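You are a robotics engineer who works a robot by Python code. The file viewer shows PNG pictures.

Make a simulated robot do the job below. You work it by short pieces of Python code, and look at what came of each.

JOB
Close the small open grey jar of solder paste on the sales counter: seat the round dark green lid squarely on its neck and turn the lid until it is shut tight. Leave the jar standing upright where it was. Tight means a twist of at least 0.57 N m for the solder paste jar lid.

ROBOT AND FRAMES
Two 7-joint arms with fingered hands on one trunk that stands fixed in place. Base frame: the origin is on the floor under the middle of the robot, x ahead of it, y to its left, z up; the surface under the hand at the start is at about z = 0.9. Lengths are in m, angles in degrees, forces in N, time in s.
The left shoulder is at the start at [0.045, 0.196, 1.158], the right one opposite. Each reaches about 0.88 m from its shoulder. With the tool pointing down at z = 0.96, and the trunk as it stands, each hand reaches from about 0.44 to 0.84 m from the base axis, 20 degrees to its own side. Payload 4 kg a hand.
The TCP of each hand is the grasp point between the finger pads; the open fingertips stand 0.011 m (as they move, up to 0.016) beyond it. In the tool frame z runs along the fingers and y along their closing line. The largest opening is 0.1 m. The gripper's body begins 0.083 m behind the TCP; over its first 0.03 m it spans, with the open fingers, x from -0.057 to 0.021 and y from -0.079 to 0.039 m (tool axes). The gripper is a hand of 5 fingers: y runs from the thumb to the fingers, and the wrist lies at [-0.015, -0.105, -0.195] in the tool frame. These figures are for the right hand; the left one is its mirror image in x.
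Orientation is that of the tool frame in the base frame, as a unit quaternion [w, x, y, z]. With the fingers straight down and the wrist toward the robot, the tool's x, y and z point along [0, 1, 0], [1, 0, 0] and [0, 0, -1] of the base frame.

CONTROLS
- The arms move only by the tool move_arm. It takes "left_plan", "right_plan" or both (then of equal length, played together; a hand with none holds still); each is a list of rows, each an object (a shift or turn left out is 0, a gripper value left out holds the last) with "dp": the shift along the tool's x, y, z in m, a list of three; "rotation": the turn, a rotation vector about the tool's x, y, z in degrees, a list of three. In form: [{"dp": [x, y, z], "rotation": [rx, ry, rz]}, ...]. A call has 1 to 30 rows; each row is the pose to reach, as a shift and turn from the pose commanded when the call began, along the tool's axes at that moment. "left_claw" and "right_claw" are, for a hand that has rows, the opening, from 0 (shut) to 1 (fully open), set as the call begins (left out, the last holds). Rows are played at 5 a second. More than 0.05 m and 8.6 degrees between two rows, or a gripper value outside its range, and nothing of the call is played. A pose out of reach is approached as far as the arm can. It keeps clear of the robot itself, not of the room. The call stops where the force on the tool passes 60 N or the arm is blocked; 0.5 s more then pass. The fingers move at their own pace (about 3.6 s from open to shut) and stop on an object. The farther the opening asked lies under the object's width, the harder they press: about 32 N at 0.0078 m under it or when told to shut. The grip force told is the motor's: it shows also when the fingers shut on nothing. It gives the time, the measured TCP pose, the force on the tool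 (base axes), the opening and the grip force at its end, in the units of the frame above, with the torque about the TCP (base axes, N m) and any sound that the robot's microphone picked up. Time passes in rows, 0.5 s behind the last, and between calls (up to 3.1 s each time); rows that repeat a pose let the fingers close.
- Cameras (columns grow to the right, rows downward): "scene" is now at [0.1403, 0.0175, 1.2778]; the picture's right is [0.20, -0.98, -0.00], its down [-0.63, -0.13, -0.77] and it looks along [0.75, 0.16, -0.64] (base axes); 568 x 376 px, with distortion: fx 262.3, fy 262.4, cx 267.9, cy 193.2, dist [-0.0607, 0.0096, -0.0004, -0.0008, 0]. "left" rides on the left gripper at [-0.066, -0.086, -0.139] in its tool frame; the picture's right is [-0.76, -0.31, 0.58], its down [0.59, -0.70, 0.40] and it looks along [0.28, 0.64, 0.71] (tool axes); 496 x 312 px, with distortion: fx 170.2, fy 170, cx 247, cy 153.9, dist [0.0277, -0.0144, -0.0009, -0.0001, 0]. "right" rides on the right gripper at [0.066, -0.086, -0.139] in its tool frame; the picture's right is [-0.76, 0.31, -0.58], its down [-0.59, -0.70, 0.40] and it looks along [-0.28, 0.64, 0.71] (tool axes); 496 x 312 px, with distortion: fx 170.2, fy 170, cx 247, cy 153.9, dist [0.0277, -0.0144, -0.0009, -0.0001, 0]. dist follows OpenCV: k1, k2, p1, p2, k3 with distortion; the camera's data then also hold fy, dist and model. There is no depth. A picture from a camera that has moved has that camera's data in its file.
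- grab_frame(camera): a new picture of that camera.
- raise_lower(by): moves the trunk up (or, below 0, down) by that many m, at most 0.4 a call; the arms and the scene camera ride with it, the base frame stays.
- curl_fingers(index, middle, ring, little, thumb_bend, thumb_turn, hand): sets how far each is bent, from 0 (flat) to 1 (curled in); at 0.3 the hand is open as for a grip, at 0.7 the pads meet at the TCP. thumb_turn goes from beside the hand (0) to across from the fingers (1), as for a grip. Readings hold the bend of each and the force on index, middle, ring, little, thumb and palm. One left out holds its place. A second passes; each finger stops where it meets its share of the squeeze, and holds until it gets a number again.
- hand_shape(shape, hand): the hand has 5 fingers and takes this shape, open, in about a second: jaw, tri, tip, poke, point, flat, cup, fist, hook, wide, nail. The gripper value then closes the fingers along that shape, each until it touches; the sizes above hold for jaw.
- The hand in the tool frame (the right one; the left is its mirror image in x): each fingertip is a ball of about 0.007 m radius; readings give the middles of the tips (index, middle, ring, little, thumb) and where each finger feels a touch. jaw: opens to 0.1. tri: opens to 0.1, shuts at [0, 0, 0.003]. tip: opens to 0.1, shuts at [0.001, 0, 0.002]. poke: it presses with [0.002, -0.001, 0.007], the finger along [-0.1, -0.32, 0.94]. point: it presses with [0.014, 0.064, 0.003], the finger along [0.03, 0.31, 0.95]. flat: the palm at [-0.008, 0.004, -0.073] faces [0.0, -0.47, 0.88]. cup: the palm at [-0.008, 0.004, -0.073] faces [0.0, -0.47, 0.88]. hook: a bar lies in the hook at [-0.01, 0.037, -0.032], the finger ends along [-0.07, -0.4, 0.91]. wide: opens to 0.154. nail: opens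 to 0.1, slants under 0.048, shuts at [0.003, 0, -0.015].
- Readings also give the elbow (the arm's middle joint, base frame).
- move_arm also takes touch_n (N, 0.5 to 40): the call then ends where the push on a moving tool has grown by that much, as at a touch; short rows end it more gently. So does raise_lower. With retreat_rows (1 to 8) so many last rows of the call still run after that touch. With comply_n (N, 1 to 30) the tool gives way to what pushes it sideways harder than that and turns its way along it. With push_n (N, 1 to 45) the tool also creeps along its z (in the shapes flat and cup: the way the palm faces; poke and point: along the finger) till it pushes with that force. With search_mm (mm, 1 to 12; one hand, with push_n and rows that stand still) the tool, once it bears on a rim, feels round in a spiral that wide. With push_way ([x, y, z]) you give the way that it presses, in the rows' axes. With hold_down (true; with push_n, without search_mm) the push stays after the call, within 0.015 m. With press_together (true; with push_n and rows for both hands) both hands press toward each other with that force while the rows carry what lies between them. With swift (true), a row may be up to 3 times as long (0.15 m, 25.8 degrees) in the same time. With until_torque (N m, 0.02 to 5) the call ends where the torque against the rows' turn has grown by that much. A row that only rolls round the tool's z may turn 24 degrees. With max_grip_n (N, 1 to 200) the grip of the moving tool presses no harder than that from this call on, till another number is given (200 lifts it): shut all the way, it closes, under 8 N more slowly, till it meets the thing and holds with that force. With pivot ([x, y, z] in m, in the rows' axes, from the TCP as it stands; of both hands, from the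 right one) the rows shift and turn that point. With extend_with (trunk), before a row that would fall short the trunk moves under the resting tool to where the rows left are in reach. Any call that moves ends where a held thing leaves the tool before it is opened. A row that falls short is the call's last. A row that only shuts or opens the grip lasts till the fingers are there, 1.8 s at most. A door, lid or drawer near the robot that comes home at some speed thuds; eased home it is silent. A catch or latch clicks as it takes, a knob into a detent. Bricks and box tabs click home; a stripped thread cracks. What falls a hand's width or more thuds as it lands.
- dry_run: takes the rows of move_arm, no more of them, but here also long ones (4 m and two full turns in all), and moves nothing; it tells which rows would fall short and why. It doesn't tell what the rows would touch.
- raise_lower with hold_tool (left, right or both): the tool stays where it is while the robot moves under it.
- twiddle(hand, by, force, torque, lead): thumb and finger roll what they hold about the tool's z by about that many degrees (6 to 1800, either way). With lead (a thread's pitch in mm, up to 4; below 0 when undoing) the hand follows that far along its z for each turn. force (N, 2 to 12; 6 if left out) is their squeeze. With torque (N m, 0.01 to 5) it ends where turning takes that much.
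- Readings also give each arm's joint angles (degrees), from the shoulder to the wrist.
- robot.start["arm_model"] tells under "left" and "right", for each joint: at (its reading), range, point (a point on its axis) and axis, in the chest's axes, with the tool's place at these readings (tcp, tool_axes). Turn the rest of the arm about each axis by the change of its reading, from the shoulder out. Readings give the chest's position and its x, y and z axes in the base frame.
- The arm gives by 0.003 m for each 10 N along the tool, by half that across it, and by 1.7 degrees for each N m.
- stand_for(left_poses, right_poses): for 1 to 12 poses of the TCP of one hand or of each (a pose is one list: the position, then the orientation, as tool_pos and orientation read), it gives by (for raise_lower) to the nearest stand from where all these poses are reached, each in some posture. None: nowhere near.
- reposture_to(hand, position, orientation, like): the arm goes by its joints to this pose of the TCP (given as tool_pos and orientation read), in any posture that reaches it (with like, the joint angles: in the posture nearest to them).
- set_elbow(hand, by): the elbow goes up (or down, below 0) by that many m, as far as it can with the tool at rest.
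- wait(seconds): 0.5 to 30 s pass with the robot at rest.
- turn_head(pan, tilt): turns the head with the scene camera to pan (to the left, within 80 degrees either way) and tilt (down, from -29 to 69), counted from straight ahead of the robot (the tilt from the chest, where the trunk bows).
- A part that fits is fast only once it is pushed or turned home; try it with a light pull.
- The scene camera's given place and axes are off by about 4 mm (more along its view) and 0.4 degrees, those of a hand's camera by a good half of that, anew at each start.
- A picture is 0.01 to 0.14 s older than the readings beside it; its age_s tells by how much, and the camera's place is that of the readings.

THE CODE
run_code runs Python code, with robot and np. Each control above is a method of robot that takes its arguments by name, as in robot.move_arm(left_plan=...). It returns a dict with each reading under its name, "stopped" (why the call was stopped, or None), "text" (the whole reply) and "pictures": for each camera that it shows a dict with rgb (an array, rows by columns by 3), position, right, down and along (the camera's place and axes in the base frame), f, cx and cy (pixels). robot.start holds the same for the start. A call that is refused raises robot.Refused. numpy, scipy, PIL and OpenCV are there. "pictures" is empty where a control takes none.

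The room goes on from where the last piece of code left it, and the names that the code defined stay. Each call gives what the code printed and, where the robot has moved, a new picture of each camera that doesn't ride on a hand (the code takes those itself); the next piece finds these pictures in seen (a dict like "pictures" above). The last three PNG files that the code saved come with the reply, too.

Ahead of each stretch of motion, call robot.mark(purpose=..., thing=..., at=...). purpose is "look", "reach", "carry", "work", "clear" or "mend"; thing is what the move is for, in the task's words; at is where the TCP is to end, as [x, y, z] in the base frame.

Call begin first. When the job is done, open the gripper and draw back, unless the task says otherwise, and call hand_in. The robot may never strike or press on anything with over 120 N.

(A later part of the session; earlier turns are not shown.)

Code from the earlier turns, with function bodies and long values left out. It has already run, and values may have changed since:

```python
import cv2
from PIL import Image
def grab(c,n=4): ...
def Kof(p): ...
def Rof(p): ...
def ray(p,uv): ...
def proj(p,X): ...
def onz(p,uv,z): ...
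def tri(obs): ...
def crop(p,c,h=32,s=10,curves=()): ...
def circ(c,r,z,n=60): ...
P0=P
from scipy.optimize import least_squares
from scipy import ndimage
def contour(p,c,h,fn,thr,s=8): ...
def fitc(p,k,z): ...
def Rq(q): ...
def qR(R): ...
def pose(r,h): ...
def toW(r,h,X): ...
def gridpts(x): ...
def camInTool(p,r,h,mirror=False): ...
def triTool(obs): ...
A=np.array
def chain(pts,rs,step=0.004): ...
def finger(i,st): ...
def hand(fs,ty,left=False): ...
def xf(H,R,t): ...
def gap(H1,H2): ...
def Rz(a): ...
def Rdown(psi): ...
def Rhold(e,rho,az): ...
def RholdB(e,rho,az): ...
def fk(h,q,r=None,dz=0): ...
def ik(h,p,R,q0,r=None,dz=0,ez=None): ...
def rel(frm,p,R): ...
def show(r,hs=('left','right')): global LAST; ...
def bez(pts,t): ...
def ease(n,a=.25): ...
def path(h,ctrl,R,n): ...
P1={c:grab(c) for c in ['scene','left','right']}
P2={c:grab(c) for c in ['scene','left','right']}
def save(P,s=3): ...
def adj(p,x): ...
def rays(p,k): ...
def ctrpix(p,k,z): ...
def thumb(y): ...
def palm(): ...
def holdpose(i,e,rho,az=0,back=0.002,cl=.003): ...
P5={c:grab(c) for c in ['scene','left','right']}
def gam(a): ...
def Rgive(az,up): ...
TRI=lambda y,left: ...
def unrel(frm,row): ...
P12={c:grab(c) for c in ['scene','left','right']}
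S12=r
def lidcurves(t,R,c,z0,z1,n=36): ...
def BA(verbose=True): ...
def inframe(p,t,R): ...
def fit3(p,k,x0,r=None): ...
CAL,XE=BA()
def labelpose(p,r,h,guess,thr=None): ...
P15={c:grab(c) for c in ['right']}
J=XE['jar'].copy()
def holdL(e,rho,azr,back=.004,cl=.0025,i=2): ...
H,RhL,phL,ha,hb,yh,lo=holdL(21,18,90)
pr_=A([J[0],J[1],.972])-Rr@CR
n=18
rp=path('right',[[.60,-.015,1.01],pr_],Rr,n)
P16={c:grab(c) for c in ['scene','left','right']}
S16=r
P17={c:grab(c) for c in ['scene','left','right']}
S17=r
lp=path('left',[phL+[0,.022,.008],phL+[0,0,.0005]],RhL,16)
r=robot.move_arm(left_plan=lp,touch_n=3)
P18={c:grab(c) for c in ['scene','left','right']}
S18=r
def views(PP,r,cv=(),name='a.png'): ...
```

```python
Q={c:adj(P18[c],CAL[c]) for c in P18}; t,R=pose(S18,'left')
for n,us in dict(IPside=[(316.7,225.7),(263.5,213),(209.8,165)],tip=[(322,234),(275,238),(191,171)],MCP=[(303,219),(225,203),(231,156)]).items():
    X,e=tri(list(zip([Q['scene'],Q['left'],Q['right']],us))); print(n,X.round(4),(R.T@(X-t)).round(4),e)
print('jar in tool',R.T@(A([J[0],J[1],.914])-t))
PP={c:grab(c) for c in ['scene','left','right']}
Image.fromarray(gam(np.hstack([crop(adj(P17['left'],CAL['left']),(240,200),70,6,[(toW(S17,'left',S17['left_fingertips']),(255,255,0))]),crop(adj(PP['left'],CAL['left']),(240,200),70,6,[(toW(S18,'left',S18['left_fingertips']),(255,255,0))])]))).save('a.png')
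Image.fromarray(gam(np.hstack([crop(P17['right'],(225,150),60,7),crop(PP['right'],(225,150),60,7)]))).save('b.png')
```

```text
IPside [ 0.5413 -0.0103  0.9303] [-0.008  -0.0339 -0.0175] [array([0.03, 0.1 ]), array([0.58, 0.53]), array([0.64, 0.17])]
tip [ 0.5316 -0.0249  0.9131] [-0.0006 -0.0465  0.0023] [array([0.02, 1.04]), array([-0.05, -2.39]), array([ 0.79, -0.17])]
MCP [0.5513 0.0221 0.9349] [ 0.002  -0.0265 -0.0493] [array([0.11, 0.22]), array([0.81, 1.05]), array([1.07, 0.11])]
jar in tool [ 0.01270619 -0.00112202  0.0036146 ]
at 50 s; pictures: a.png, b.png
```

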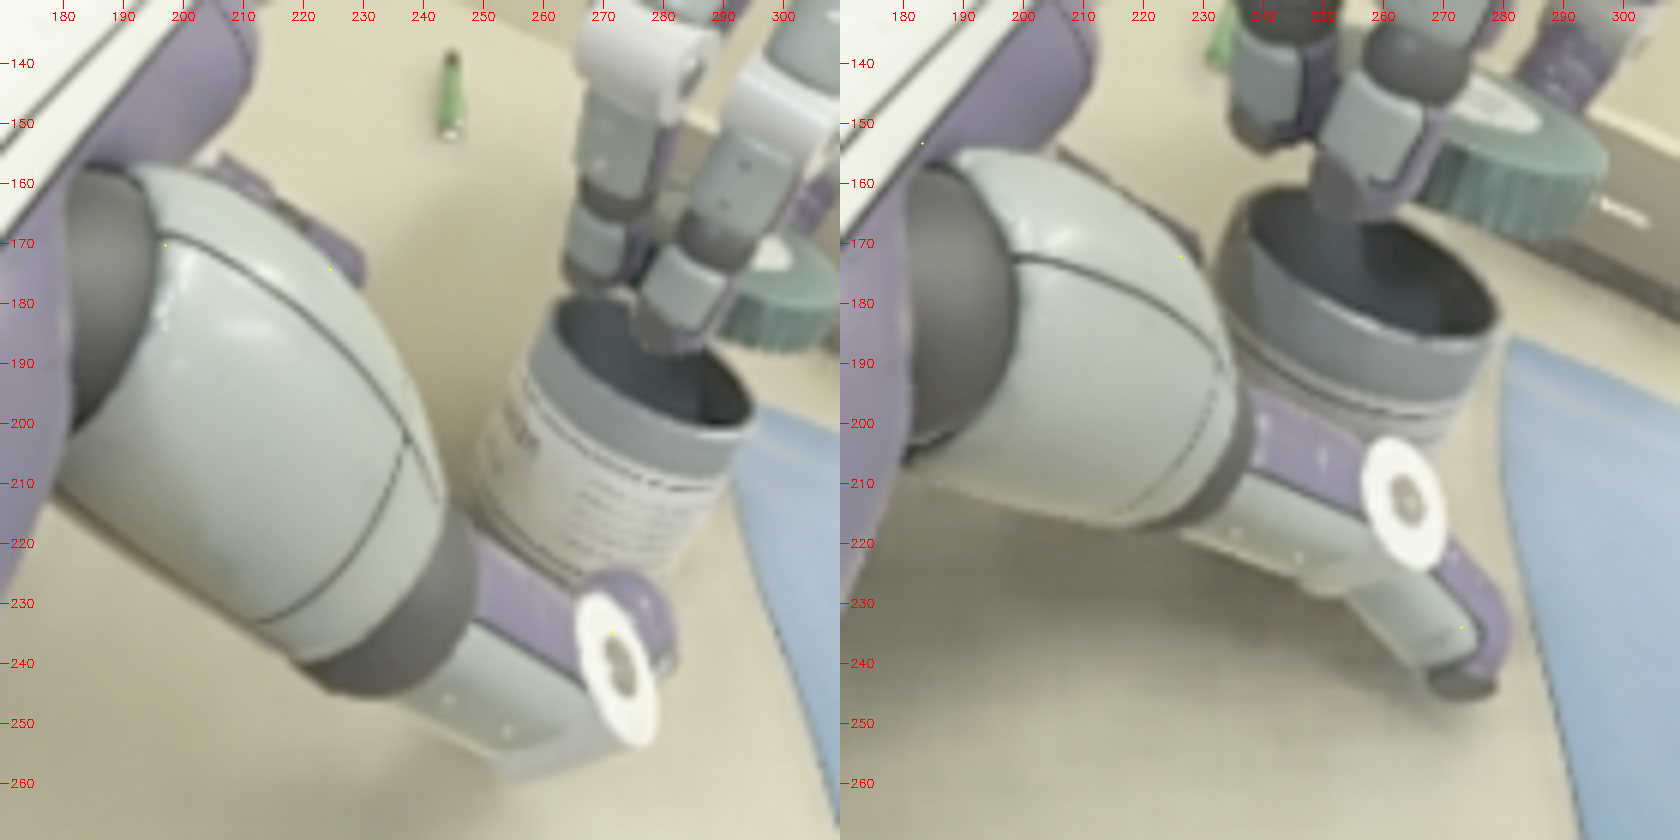

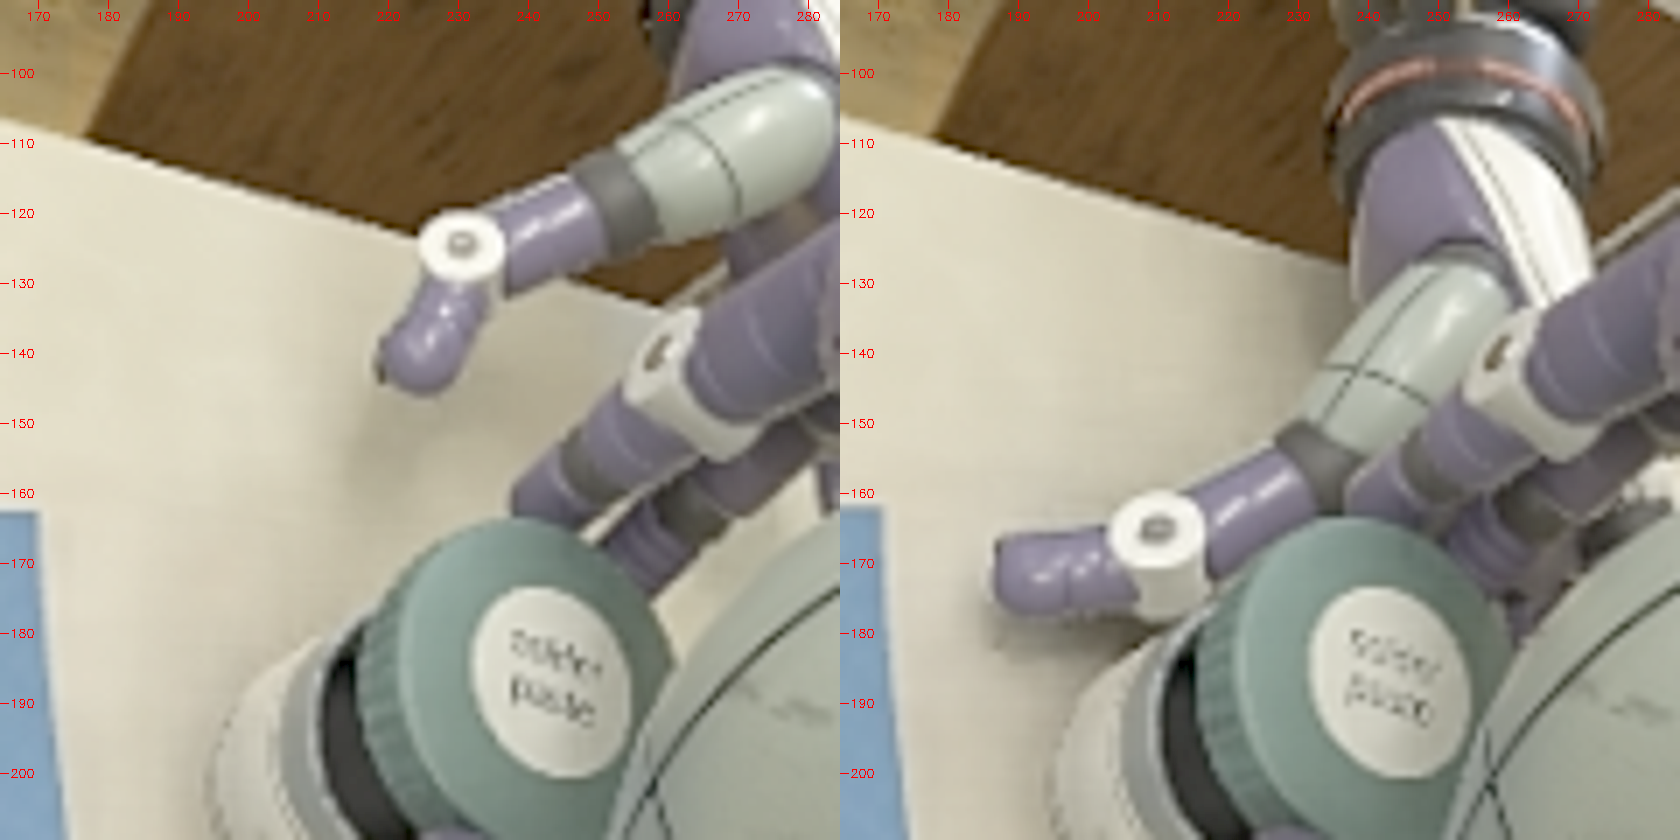

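```python
r=robot.curl_fingers(ring=0.53,thumb_bend=0.5,thumb_turn=1.0,hand='left'); show(r,['left'])
P19={c:grab(c) for c in ['scene','left','right']}; S19=r
print(toW(r,'left',r['left_fingertips']).round(4))
views(P19,r,[(circ(J,.0235,J[2],30),(255,0,0))])
```

```text
t 50.9 stopped None
   left_tool_pos: [0.576, -0.0274, 0.927]
   left_orientation: [0.46, 0.666, 0.484, -0.333]
   left_contact_force: [-0.6, -0.6, 0.2]
   left_mean force: [-0.09, 0.1, 0.14]
   left_ft_torque: [-0.01, 0.02, -0.01]
   left_finger_gap: 0.1313
   left_gripper_force: 0.0
   left_shape: fingers
   left_bend: [0.0, 0.0, 0.53, 0.0, 0.03, 1.0]
   left_finger forces: [0.0, 0.0, 0.0, 0.1, 0.1, 0.0]
   left_fingertips: [[-0.0109, 0.092, -0.0255], [0.011, 0.1022, -0.0222], [0.0273, 0.0287, 0.0009], [0.0524, 0.0735, -0.0379], [-0.0007, -0.0509, 0.0039]]
   left_joint angles: [22.4, 12.7, -20.3, 82.4, 88.9, -39.1, -6.9]
   left_elbow: [0.1722, 0.2602, 0.9408]
   chest position: [0.0113, 0.0008, 1.249]
[[ 0.66   -0.0172  0.9724]
 [ 0.6765 -0.014   0.9548]
 [ 0.6117 -0.0221  0.9108]
 [ 0.6621  0.0178  0.9152]
 [ 0.5274 -0.0258  0.9115]]
at 51 s; pictures: scene, a.png
```

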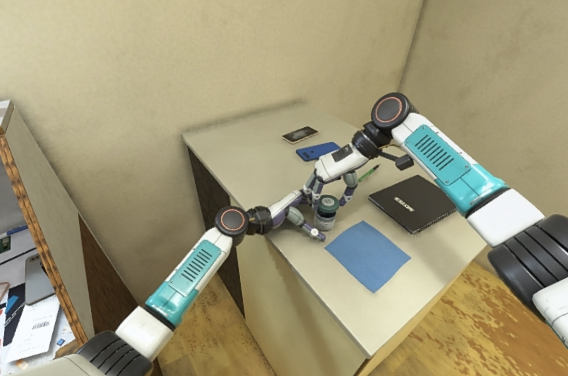

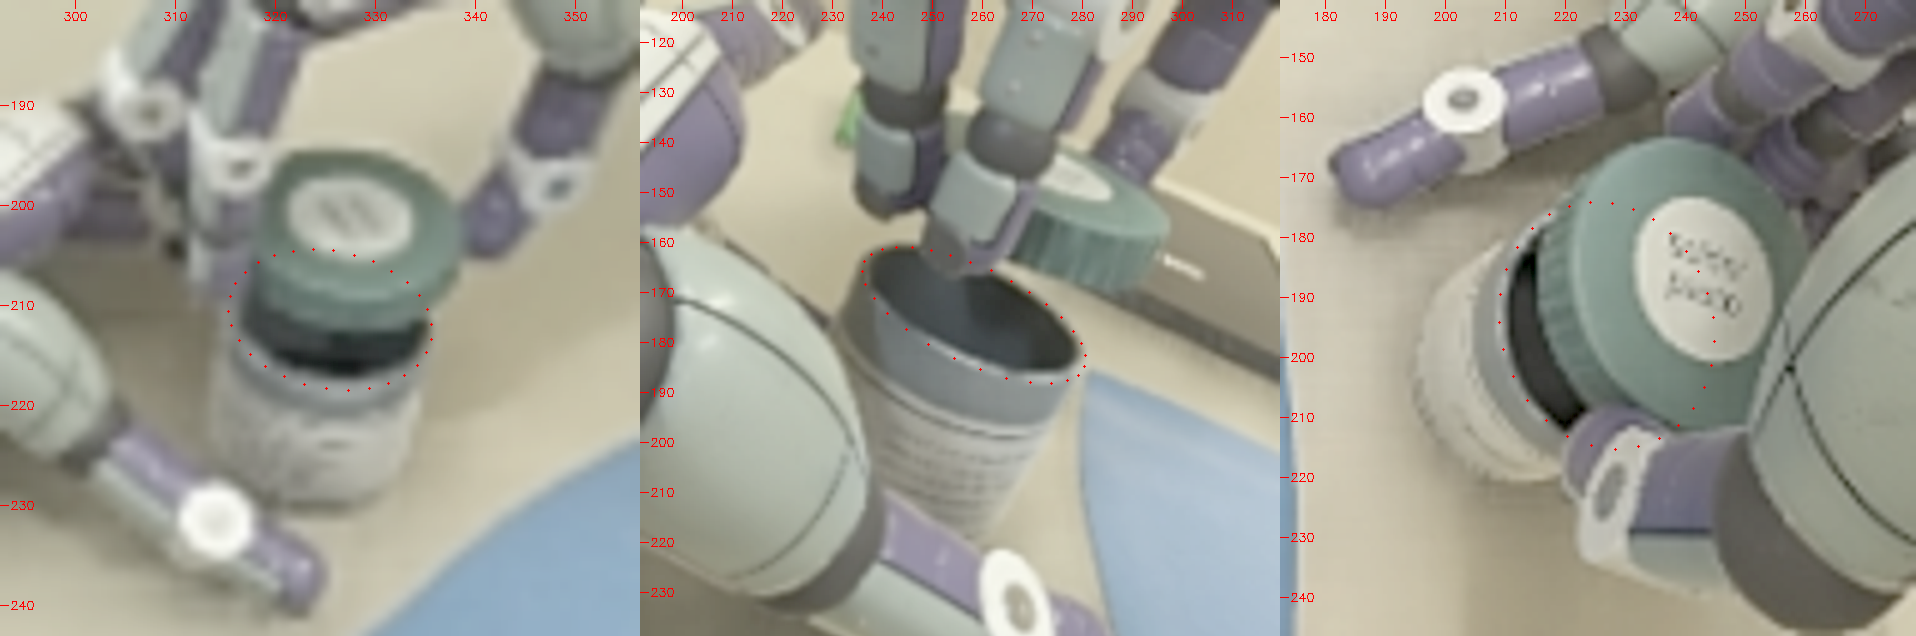

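```python
r=robot.curl_fingers(ring=0.58,thumb_bend=0.72,thumb_turn=1.0,hand='left'); show(r,['left'])
P20={c:grab(c) for c in ['scene','left','right']}; S20=r
print(toW(r,'left',r['left_fingertips']).round(4))
views(P20,r,[(circ(J,.0235,J[2],30),(255,0,0))])
```

```text
t 52.2 stopped None
   left_tool_pos: [0.576, -0.0274, 0.927]
   left_orientation: [0.46, 0.666, 0.484, -0.333]
   left_contact_force: [1.0, -0.4, 0.4]
   left_mean force: [0.54, -0.27, -0.03]
   left_ft_torque: [0.0, 0.0, -0.02]
   left_finger_gap: 0.1157
   left_gripper_force: 0.2
   left_shape: fingers
   left_bend: [0.0, 0.0, 0.58, 0.0, 0.08, 1.0]
   left_finger forces: [0.0, 0.0, 0.0, 0.1, 0.0, 0.0]
   left_fingertips: [[-0.0109, 0.092, -0.0255], [0.011, 0.1022, -0.0222], [0.0271, 0.0246, 0.0004], [0.0524, 0.0735, -0.0379], [0.0031, -0.0326, 0.0078]]
   left_joint angles: [22.4, 12.7, -20.3, 82.3, 88.9, -39.1, -6.9]
   left_elbow: [0.1722, 0.2602, 0.9408]
   chest position: [0.0114, 0.0008, 1.249]
[[ 0.66   -0.0172  0.9724]
 [ 0.6765 -0.014   0.9548]
 [ 0.6078 -0.0213  0.9099]
 [ 0.6621  0.0178  0.9152]
 [ 0.546  -0.0301  0.912 ]]
at 52 s; pictures: scene, a.png
```

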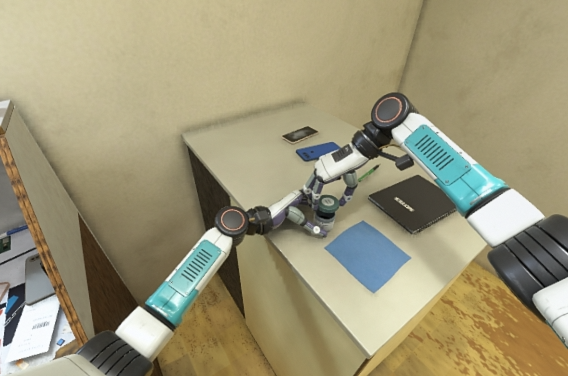

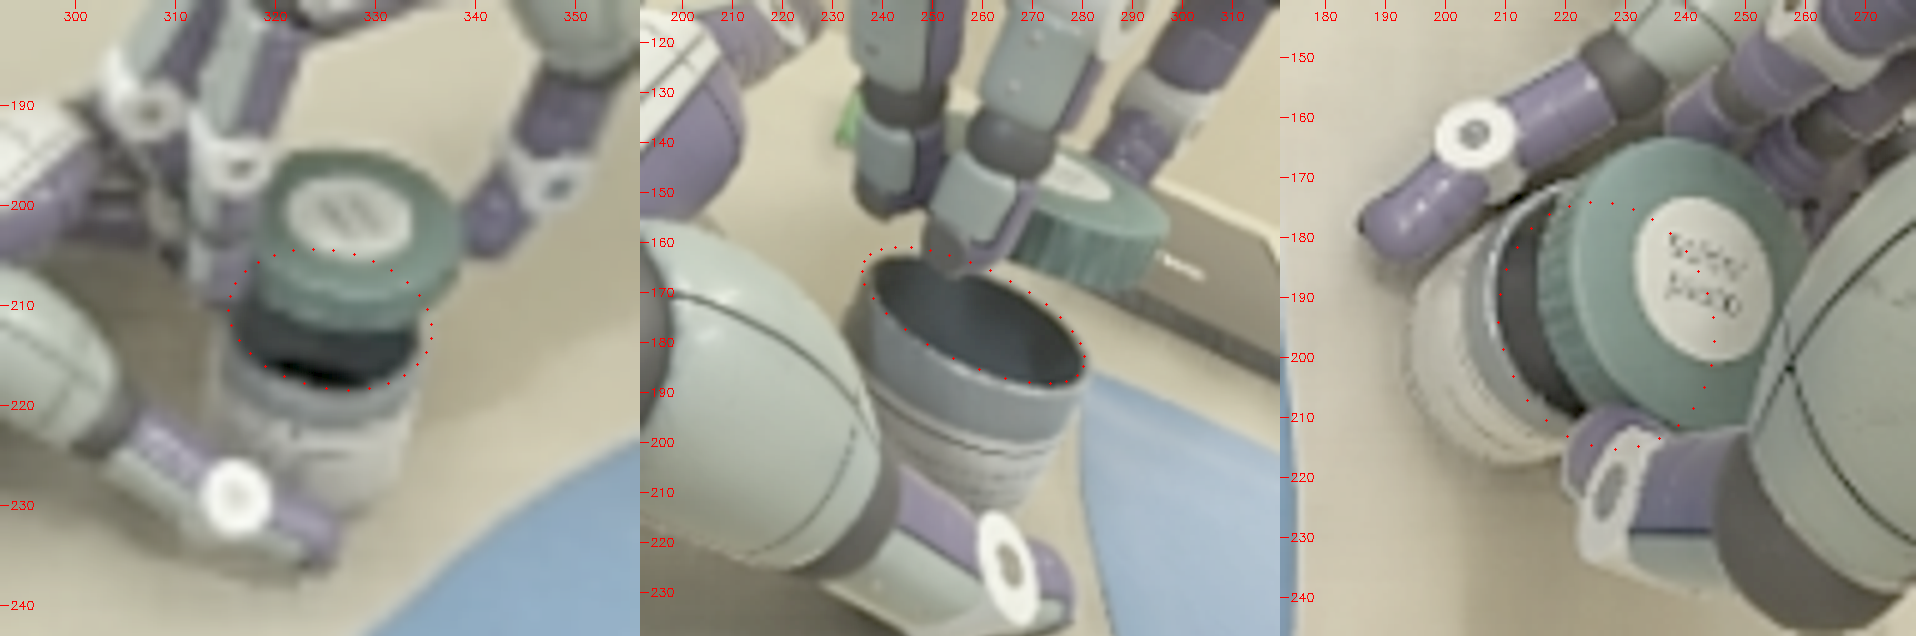

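```python
r=robot.curl_fingers(ring=0.7,thumb_bend=0.9,thumb_turn=1.0,hand='left'); show(r,['left'])
P21={c:grab(c,6) for c in ['scene','left','right']}; S21=r
print(toW(r,'left',r['left_fingertips']).round(4))
views(P21,r,[(circ(J,.0235,J[2],30),(255,0,0))])
```

```text
t 53.7 stopped None
   left_tool_pos: [0.5757, -0.0267, 0.9293]
   left_orientation: [0.461, 0.666, 0.484, -0.332]
   left_contact_force: [0.4, 0.5, 3.1]
   left_mean force: [0.05, 0.03, 1.58]
   left_ft_torque: [0.01, -0.08, 0.01]
   left_finger_gap: 0.1394
   left_gripper_force: 1.6
   left_shape: fingers
   left_bend: [0.0, 0.0, 0.69, 0.0, 0.09, 1.0]
   left_finger forces: [0.0, 0.1, 2.4, 0.0, 0.0, 0.0]
   left_fingertips: [[-0.0109, 0.092, -0.0255], [0.011, 0.1022, -0.0222], [0.0263, 0.0086, 0.001], [0.0524, 0.0735, -0.0379], [-0.0014, -0.059, 0.002]]
   left_touch: [-, -, [0.0301, 0.0085, 0.0081], -, -]
   left_joint angles: [22.3, 12.8, -20.4, 82.5, 88.8, -39.0, -6.7]
   left_elbow: [0.1731, 0.261, 0.9415]
   chest position: [0.0112, 0.0008, 1.2491]
[[ 0.6596 -0.0164  0.9749]
 [ 0.6762 -0.0132  0.9573]
 [ 0.5921 -0.0197  0.9081]
 [ 0.6617  0.0186  0.9177]
 [ 0.5192 -0.0227  0.9126]]
at 54 s; pictures: scene, a.png
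```

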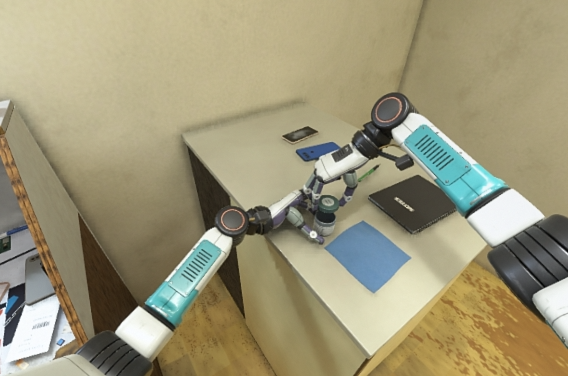

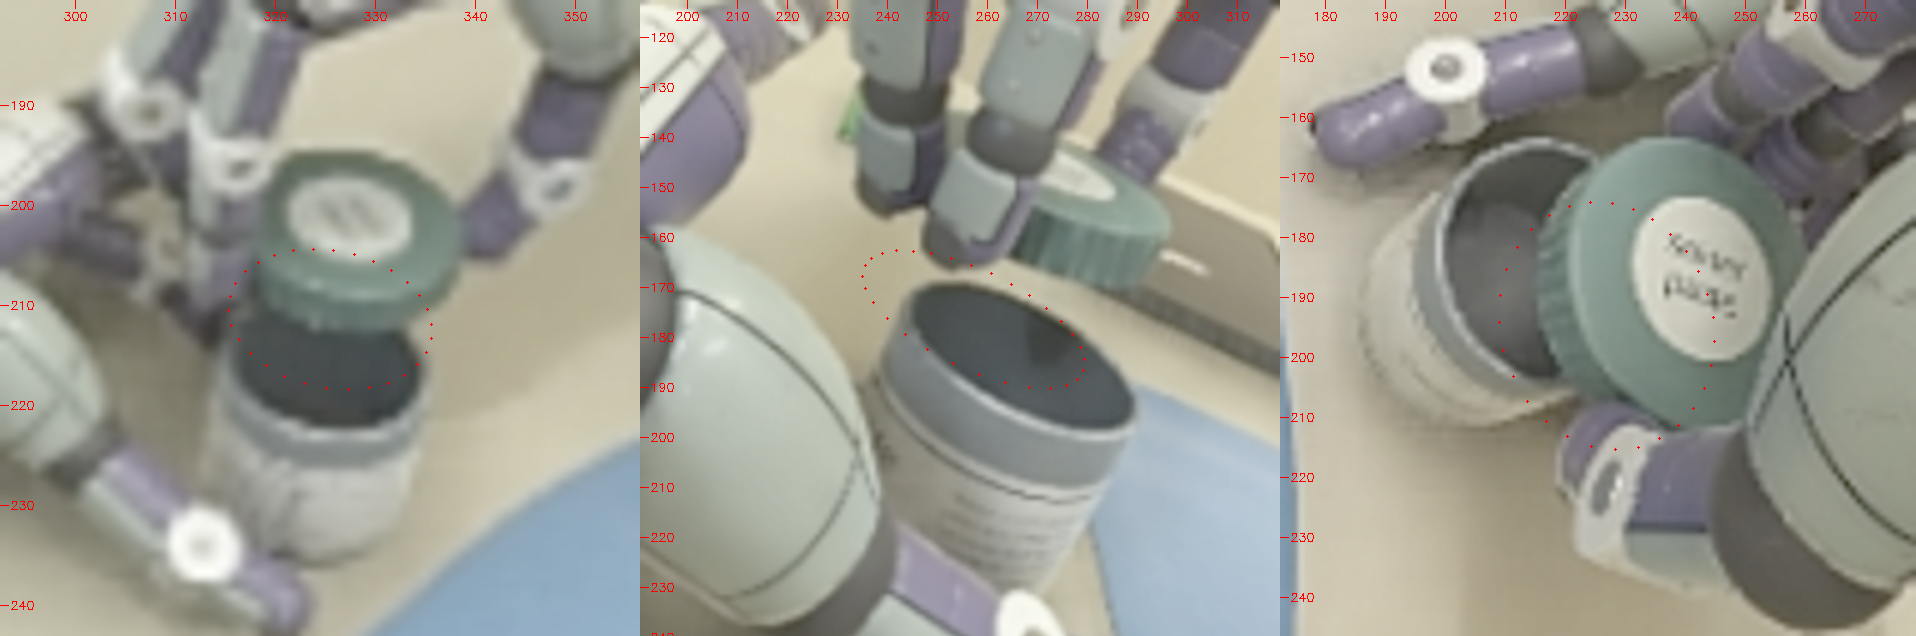

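```python
ims=[]
for i in range(3):
    r=robot.wait(seconds=0.5); print(r['time_s'],r['left_bend'],r['left_fingertips'][4],r['left_fingertips'][2],r['left_finger forces'],r.get('left_touch'))
    ims.append(crop(grab('right',2),(220,175),53,6))
LAST=r
Image.fromarray(gam(np.hstack(ims))).save('a.png')
Image.fromarray(np.hstack([crop(PP['right'],(250,205),60,4) for PP in (P0,P1,P2,P5)])).save('b.png')
```

```text
54.2 [0.0, 0.0, 0.71, 0.0, 0.09, 1.0] [0.0029, -0.0587, 0.003] [0.0283, 0.006, 0.0005] [0.1, 0.0, 2.3, 0.1, 1.6, 0.0] [None, None, [0.0315, 0.0054, 0.0057], None, [0.0079, -0.0655, 0.0093]]
54.8 [0.0, 0.0, 0.65, 0.0, 0.1, 1.0] [0.0008, -0.06, 0.003] [0.0284, 0.0117, 0.0019] [0.1, 0.0, 1.1, 0.0, 1.8, 0.0] [None, None, [0.0329, 0.0126, 0.0061], None, [0.0065, -0.067, 0.0088]]
55.3 [0.0, 0.0, 0.66, 0.0, 0.12, 1.0] [-0.0053, -0.0614, 0.0029] [0.0291, 0.0113, 0.0022] [0.0, 0.0, 3.4, 0.0, 0.1, 0.1] [None, None, [0.033, 0.0119, 0.0079], None, None]
at 55 s; pictures: scene, a.png, b.png
```

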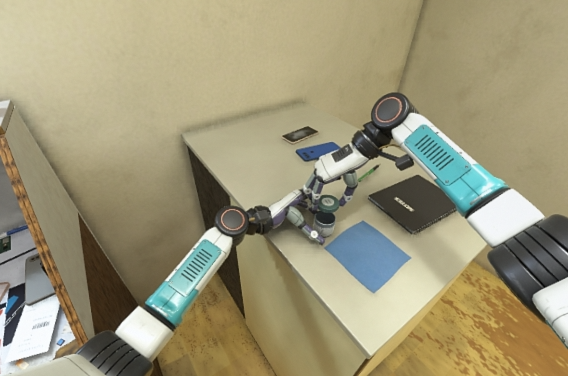

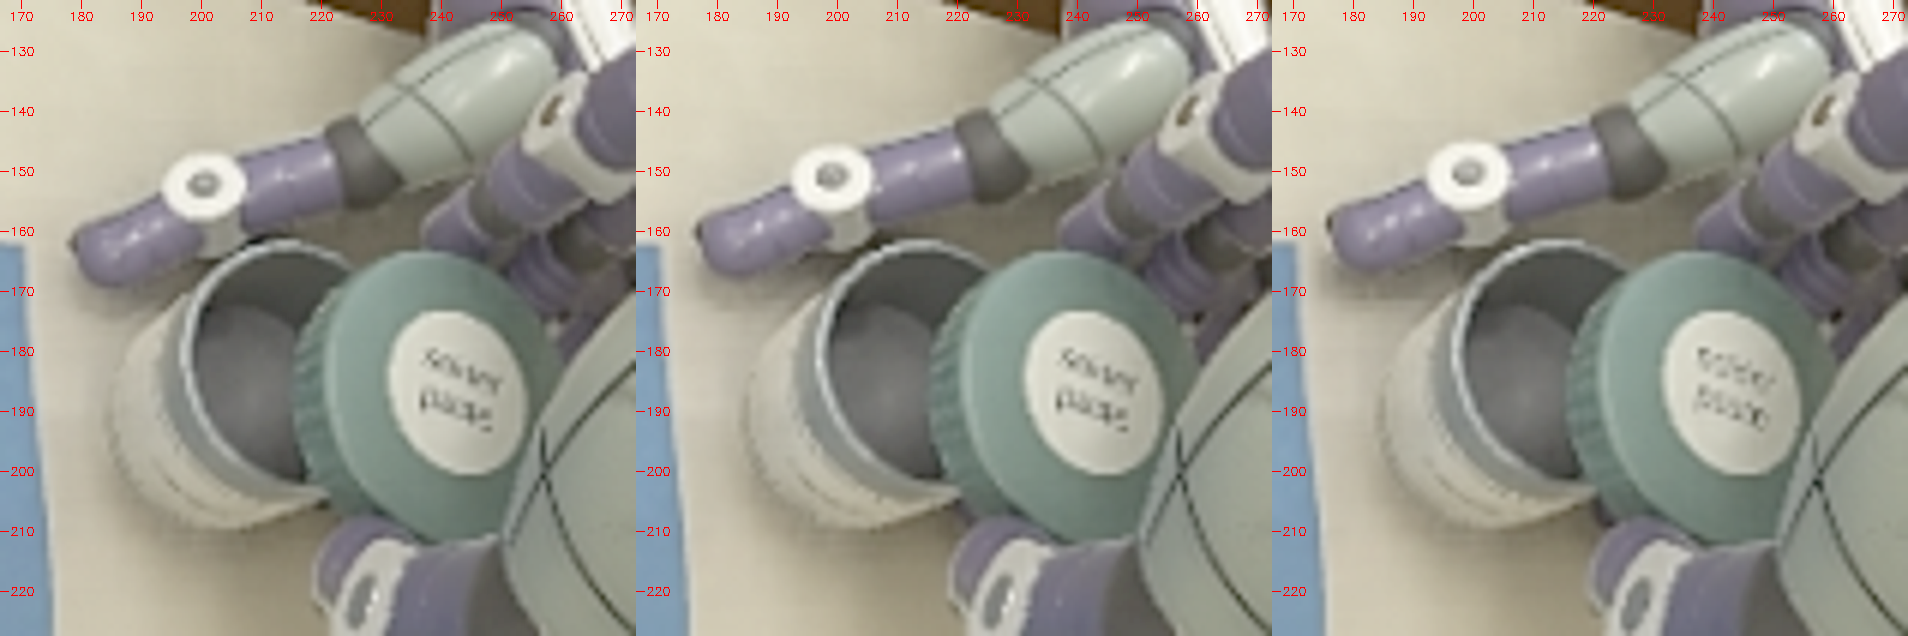

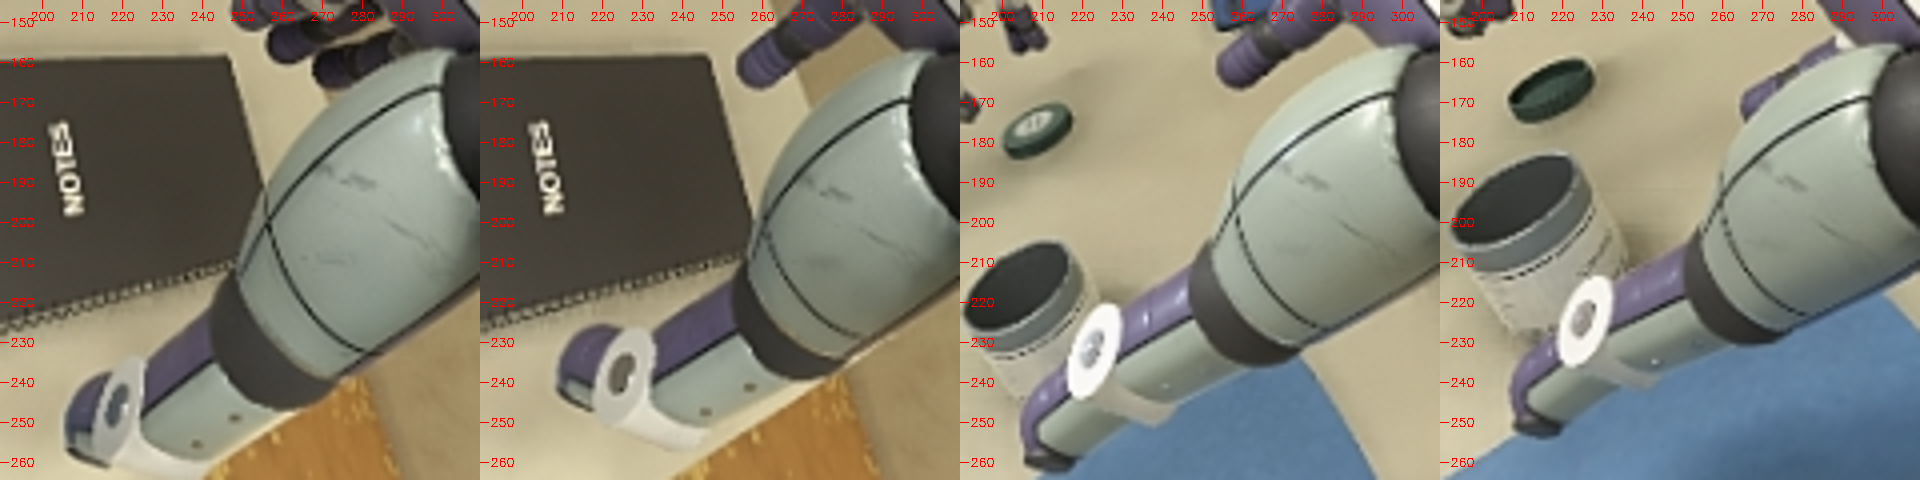

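```python
t,R=pose(LAST,'left')
robot.mark(purpose='mend',thing='grey jar of solder paste',at=(t+[0,.05,.03]).tolist())
lp=path('left',[t+[.004,.012,.010],t+[0,.055,.032]],R,7)
r=robot.move_arm(left_plan=lp)
r=robot.hand_shape(shape='tip',hand='left'); show(r)
P22={c:grab(c,6) for c in ['scene','left','right']}; S22=r
views(P22,r,[(circ(J,.0235,J[2],30),(255,0,0))])
Image.fromarray(gam(np.hstack([crop(P16['left'],(305,140),55,8),crop(P16['scene'],(325,185),35,12)[:840].repeat(1,0).copy()[:840] if False else cv2.resize(crop(P16['scene'],(325,185),35,12),(880,880))]))).save('b.png')
Image.fromarray(gam(np.hstack([crop(P12['scene'],(283,182),28,15),crop(P12['right'],(190,215),42,10)]))).save('c.png')
```

```text
left max step 0.014 0.0
t 58.0 stopped None
   left_tool_pos: [0.5757, 0.0272, 0.9579]
   left_orientation: [0.459, 0.666, 0.484, -0.332]
   left_contact_force: [0.1, 0.0, 0.7]
   left_ft_torque: [-0.01, 0.0, 0.01]
   left_finger_gap: 0.0993
   left_gripper_force: 0.0
   left_shape: tip
   left_bend: [0.3, 0.86, 0.92, 0.92, 0.26, 0.98]
   left_finger forces: [0.0, 0.0, 0.0, 0.0, 0.1, 0.0]
   left_fingertips: [[-0.0009, 0.0559, -0.0015], [0.0095, -0.0077, -0.0253], [0.0229, -0.0171, -0.0375], [0.0352, -0.0144, -0.043], [-0.0008, -0.0583, 0.0027]]
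   left_joint angles: [22.3, 18.7, -16.8, 87.0, 91.1, -43.0, -2.8]
   left_elbow: [0.171, 0.2984, 0.9508]
   right_tool_pos: [0.5796, -0.0271, 0.9737]
   right_orientation: [0.001, -0.134, 0.991, -0.001]
   right_contact_force: [-0.6, 0.5, 0.6]
   right_ft_torque: [-0.05, 0.05, 0.02]
   right_finger_gap: 0.0509
   right_gripper_force: 7.5
   right_shape: tri
   right_bend: [0.49, 0.51, 1.0, 1.0, 0.51, 1.0]
   right_finger forces: [0.6, 5.0, 0.0, 0.0, 5.3, 0.0]
   right_fingertips: [[0.0083, 0.0316, 0.0042], [-0.0089, 0.0308, 0.0041], [-0.0231, -0.0203, -0.0549], [-0.0324, -0.0173, -0.0631], [-0.0005, -0.0311, 0.0031]]
   right_touch: [[0.0083, 0.0264, 0.0036], [-0.0065, 0.0254, 0.0038], -, -, [0.0006, -0.0256, 0.003]]
   right_joint angles: [67.1, 16.9, -52.7, 61.2, 89.3, -89.2, -69.4]
   right_elbow: [0.3412, -0.2698, 1.1222]
   chest position: [0.0113, 0.0009, 1.249]
at 58 s; pictures: scene, a.png, b.png, c.png
```

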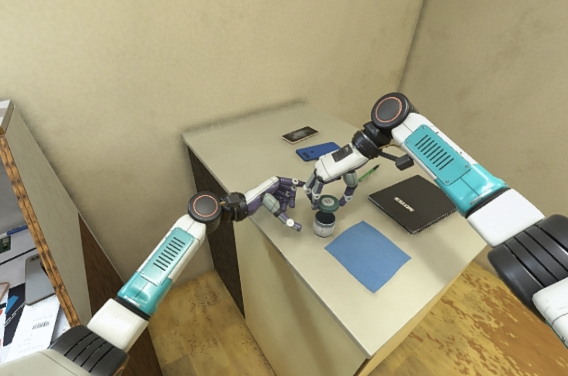

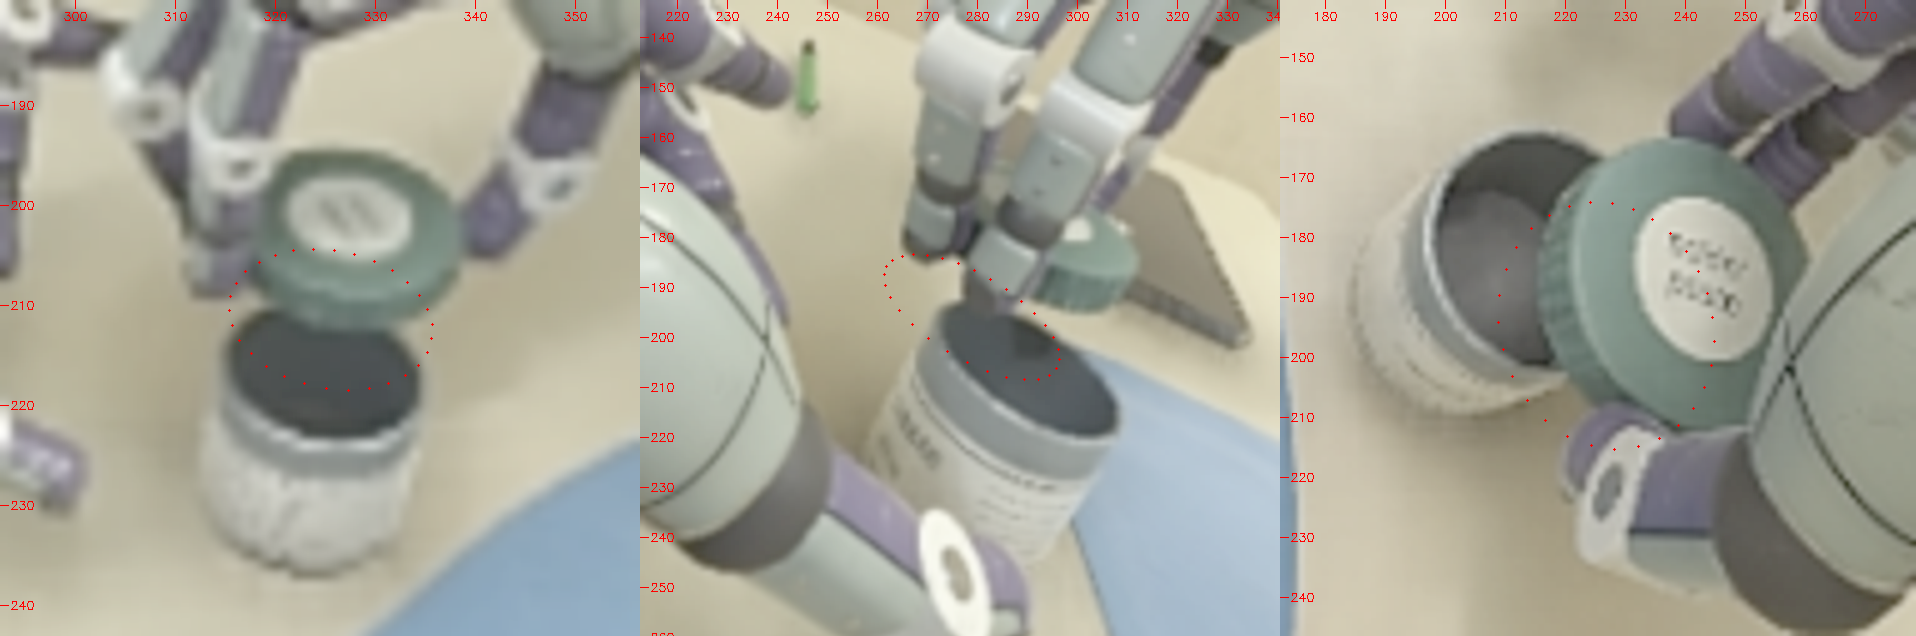

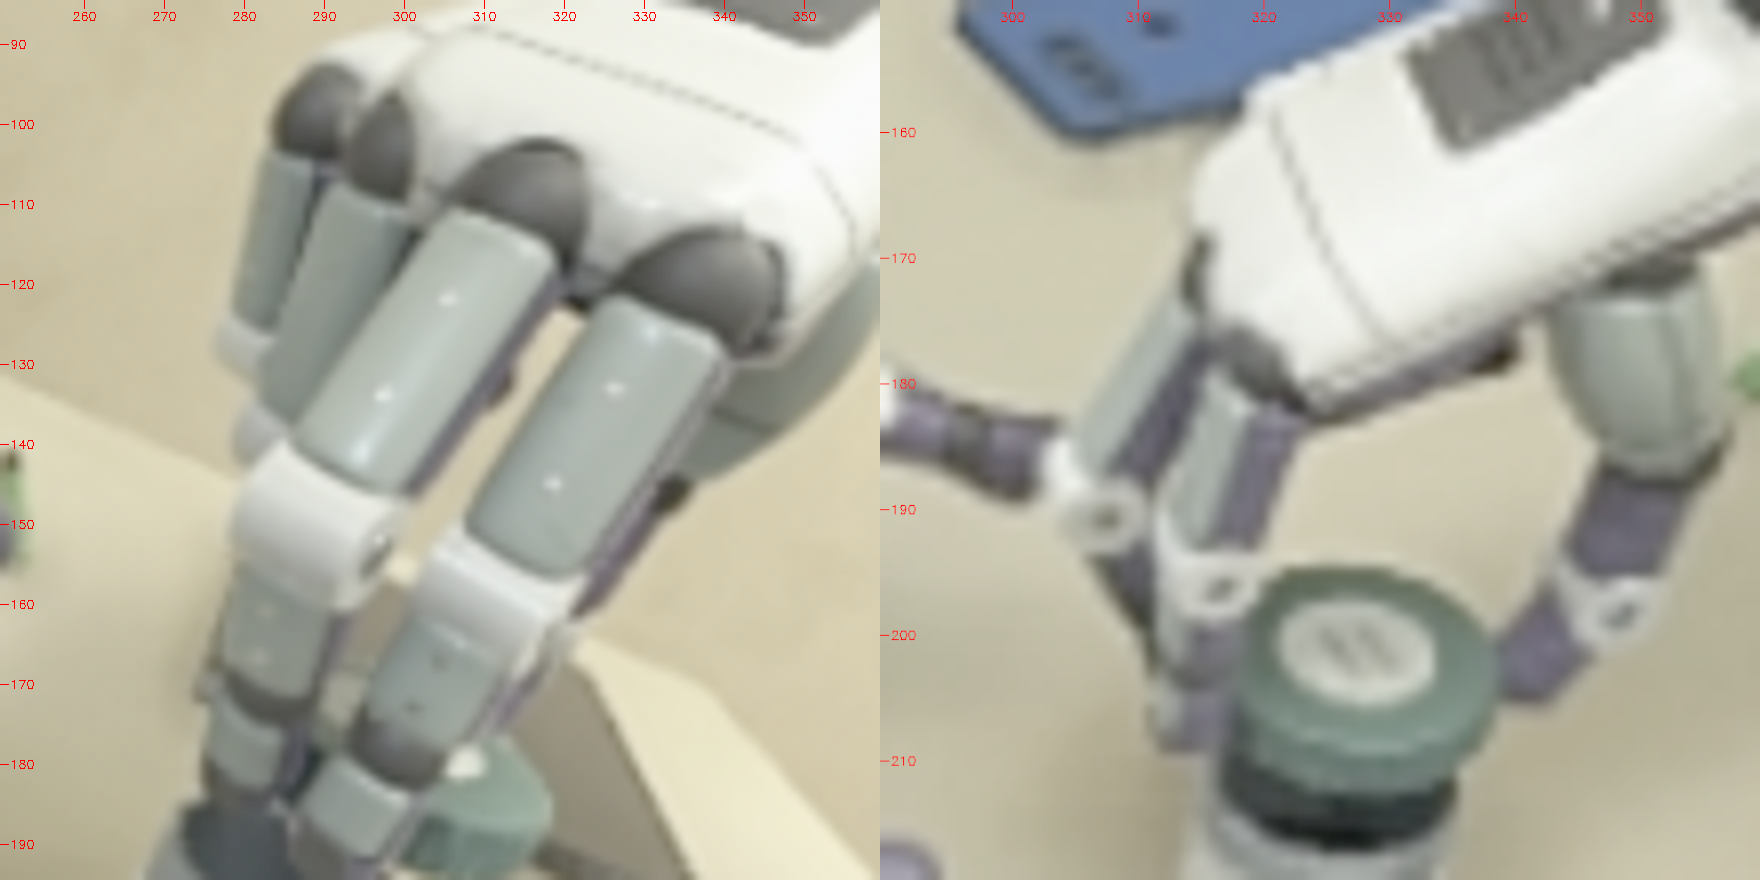

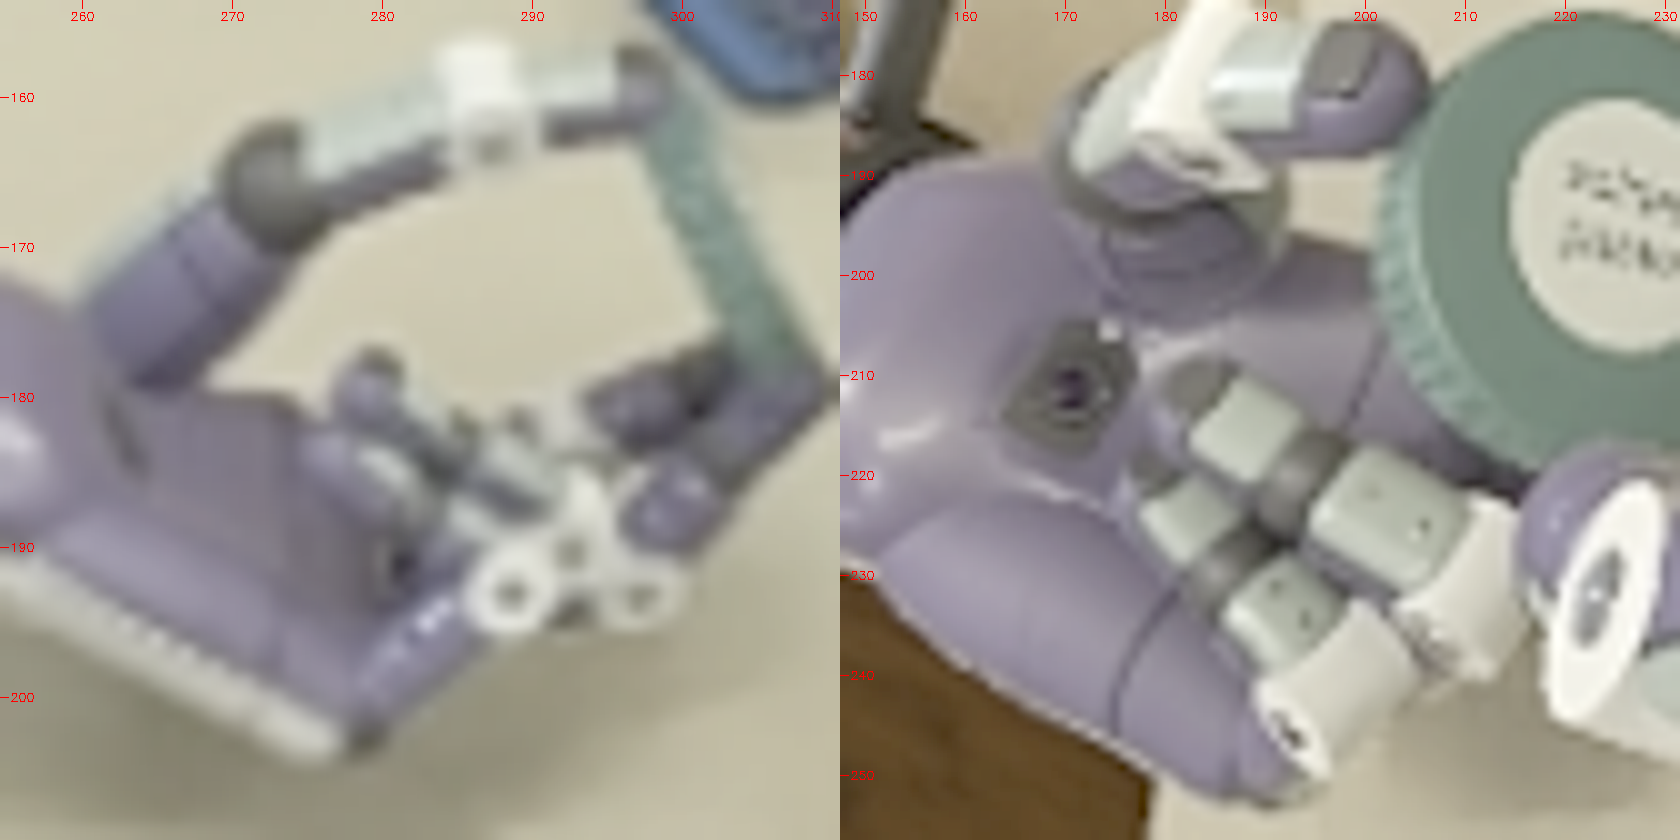

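```python
Q={c:adj(P12[c],CAL[c]) for c in P12}; t,R=pose(S12,'left')
for n,us in dict(litPIP=[(288.6,193),(192.7,246)],ringPIP=[(292.6,190.3),(206.7,238)]).items():
    X,e=tri(list(zip([Q['scene'],Q['right']],us))); print(n,(R.T@(X-t)).round(4),e)
Q={c:adj(P16[c],CAL[c]) for c in P16}; t,R=pose(S16,'right')
for n,us in dict(midPIP=[(307.3,190.6),(296,153.5)],idxPIP=[(316.3,196),(317.5,166)]).items():
    X,e=tri(list(zip([Q['scene'],Q['left']],us))); print(n,(R.T@(X-t)).round(4),e)
X,e=tri([(Q['scene'],(348.3,198.3)),(Q['right'],(227.5,222.5))]); print('thIP',(R.T@(X-t)).round(4),e)
def rimfit(p,c,z,angs,r0=.022,fix=None,sign=1,w=.003):
    g=ndimage.gaussian_filter(p['rgb'].astype(float).mean(2),.3); c=A(c[:2],float)
    for it in range(3):
        pts=[]
        for a in np.radians(angs):
            rs=np.linspace(r0-w,r0+w,61); X=np.c_[c[0]+rs*np.cos(a),c[1]+rs*np.sin(a),np.full(61,z)]
            u=proj(p,X); v=ndimage.map_coordinates(g,[u[:,1],u[:,0]],order=3); d=sign*np.gradient(v); i=d.argmax()
            if 2<i<58 and np.ptp(v)>15: pts.append(X[i,:2])
        pts=A(pts)
        s=least_squares(lambda x:(np.linalg.norm(pts-x[:2],axis=1)-(fix or x[2]))*1e3,np.r_[c,r0],loss='soft_l1',f_scale=.3,x_scale=.001); c=s.x[:2]
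    return s.x.round(4),len(pts),np.median(abs(s.fun)).round(2)
Q={c:adj(P22[c],CAL[c]) for c in P22}
g=[.5585,-.0215]
print(rimfit(adj(P5['left'],CAL['left']),J,J[2],range(0,360,10)))
print('scene',rimfit(Q['scene'],g,J[2],range(50,290,10)))
print('left',rimfit(Q['left'],g,J[2],range(30,290,10)))
print('right',rimfit(Q['right'],g,J[2],range(90,290,8)))
J2=A([.5585,-.0215,J[2]])
views(P22,S22,[(circ(J2,.0222,J[2],30),(255,0,0)),(circ(J2,.0235,J[2]-.009,30),(0,255,0)),(circ(J2,.025,.902,30),(0,0,255))])
```

```text
litPIP [ 0.0524  0.0079 -0.0445] [array([0.19, 0.27]), array([-0.25, -0.64])]
ringPIP [ 0.0397  0.0165 -0.0355] [array([0.19, 0.27]), array([-0.26, -0.63])]
midPIP [ 0.0009  0.0499 -0.0358] [array([-0.02, -0.26]), array([0.12, 0.58])]
idxPIP [ 0.0194  0.0336 -0.0333] [array([-0.01,  0.52]), array([-0.21, -1.1 ])]
thIP [ 0.0086 -0.0427 -0.0145] [array([0.12, 0.15]), array([ 0.53, -0.12])]
(array([ 0.5786, -0.0264,  0.0225]), 36, np.float64(0.06))
scene (array([ 0.5616, -0.0258,  0.0224]), 24, np.float64(0.22))
left (array([ 0.5578, -0.0209,  0.0219]), 13, np.float64(0.38))
right (array([ 0.5604, -0.0259,  0.023 ]), 23, np.float64(0.11))
at 58 s; pictures: a.png
```

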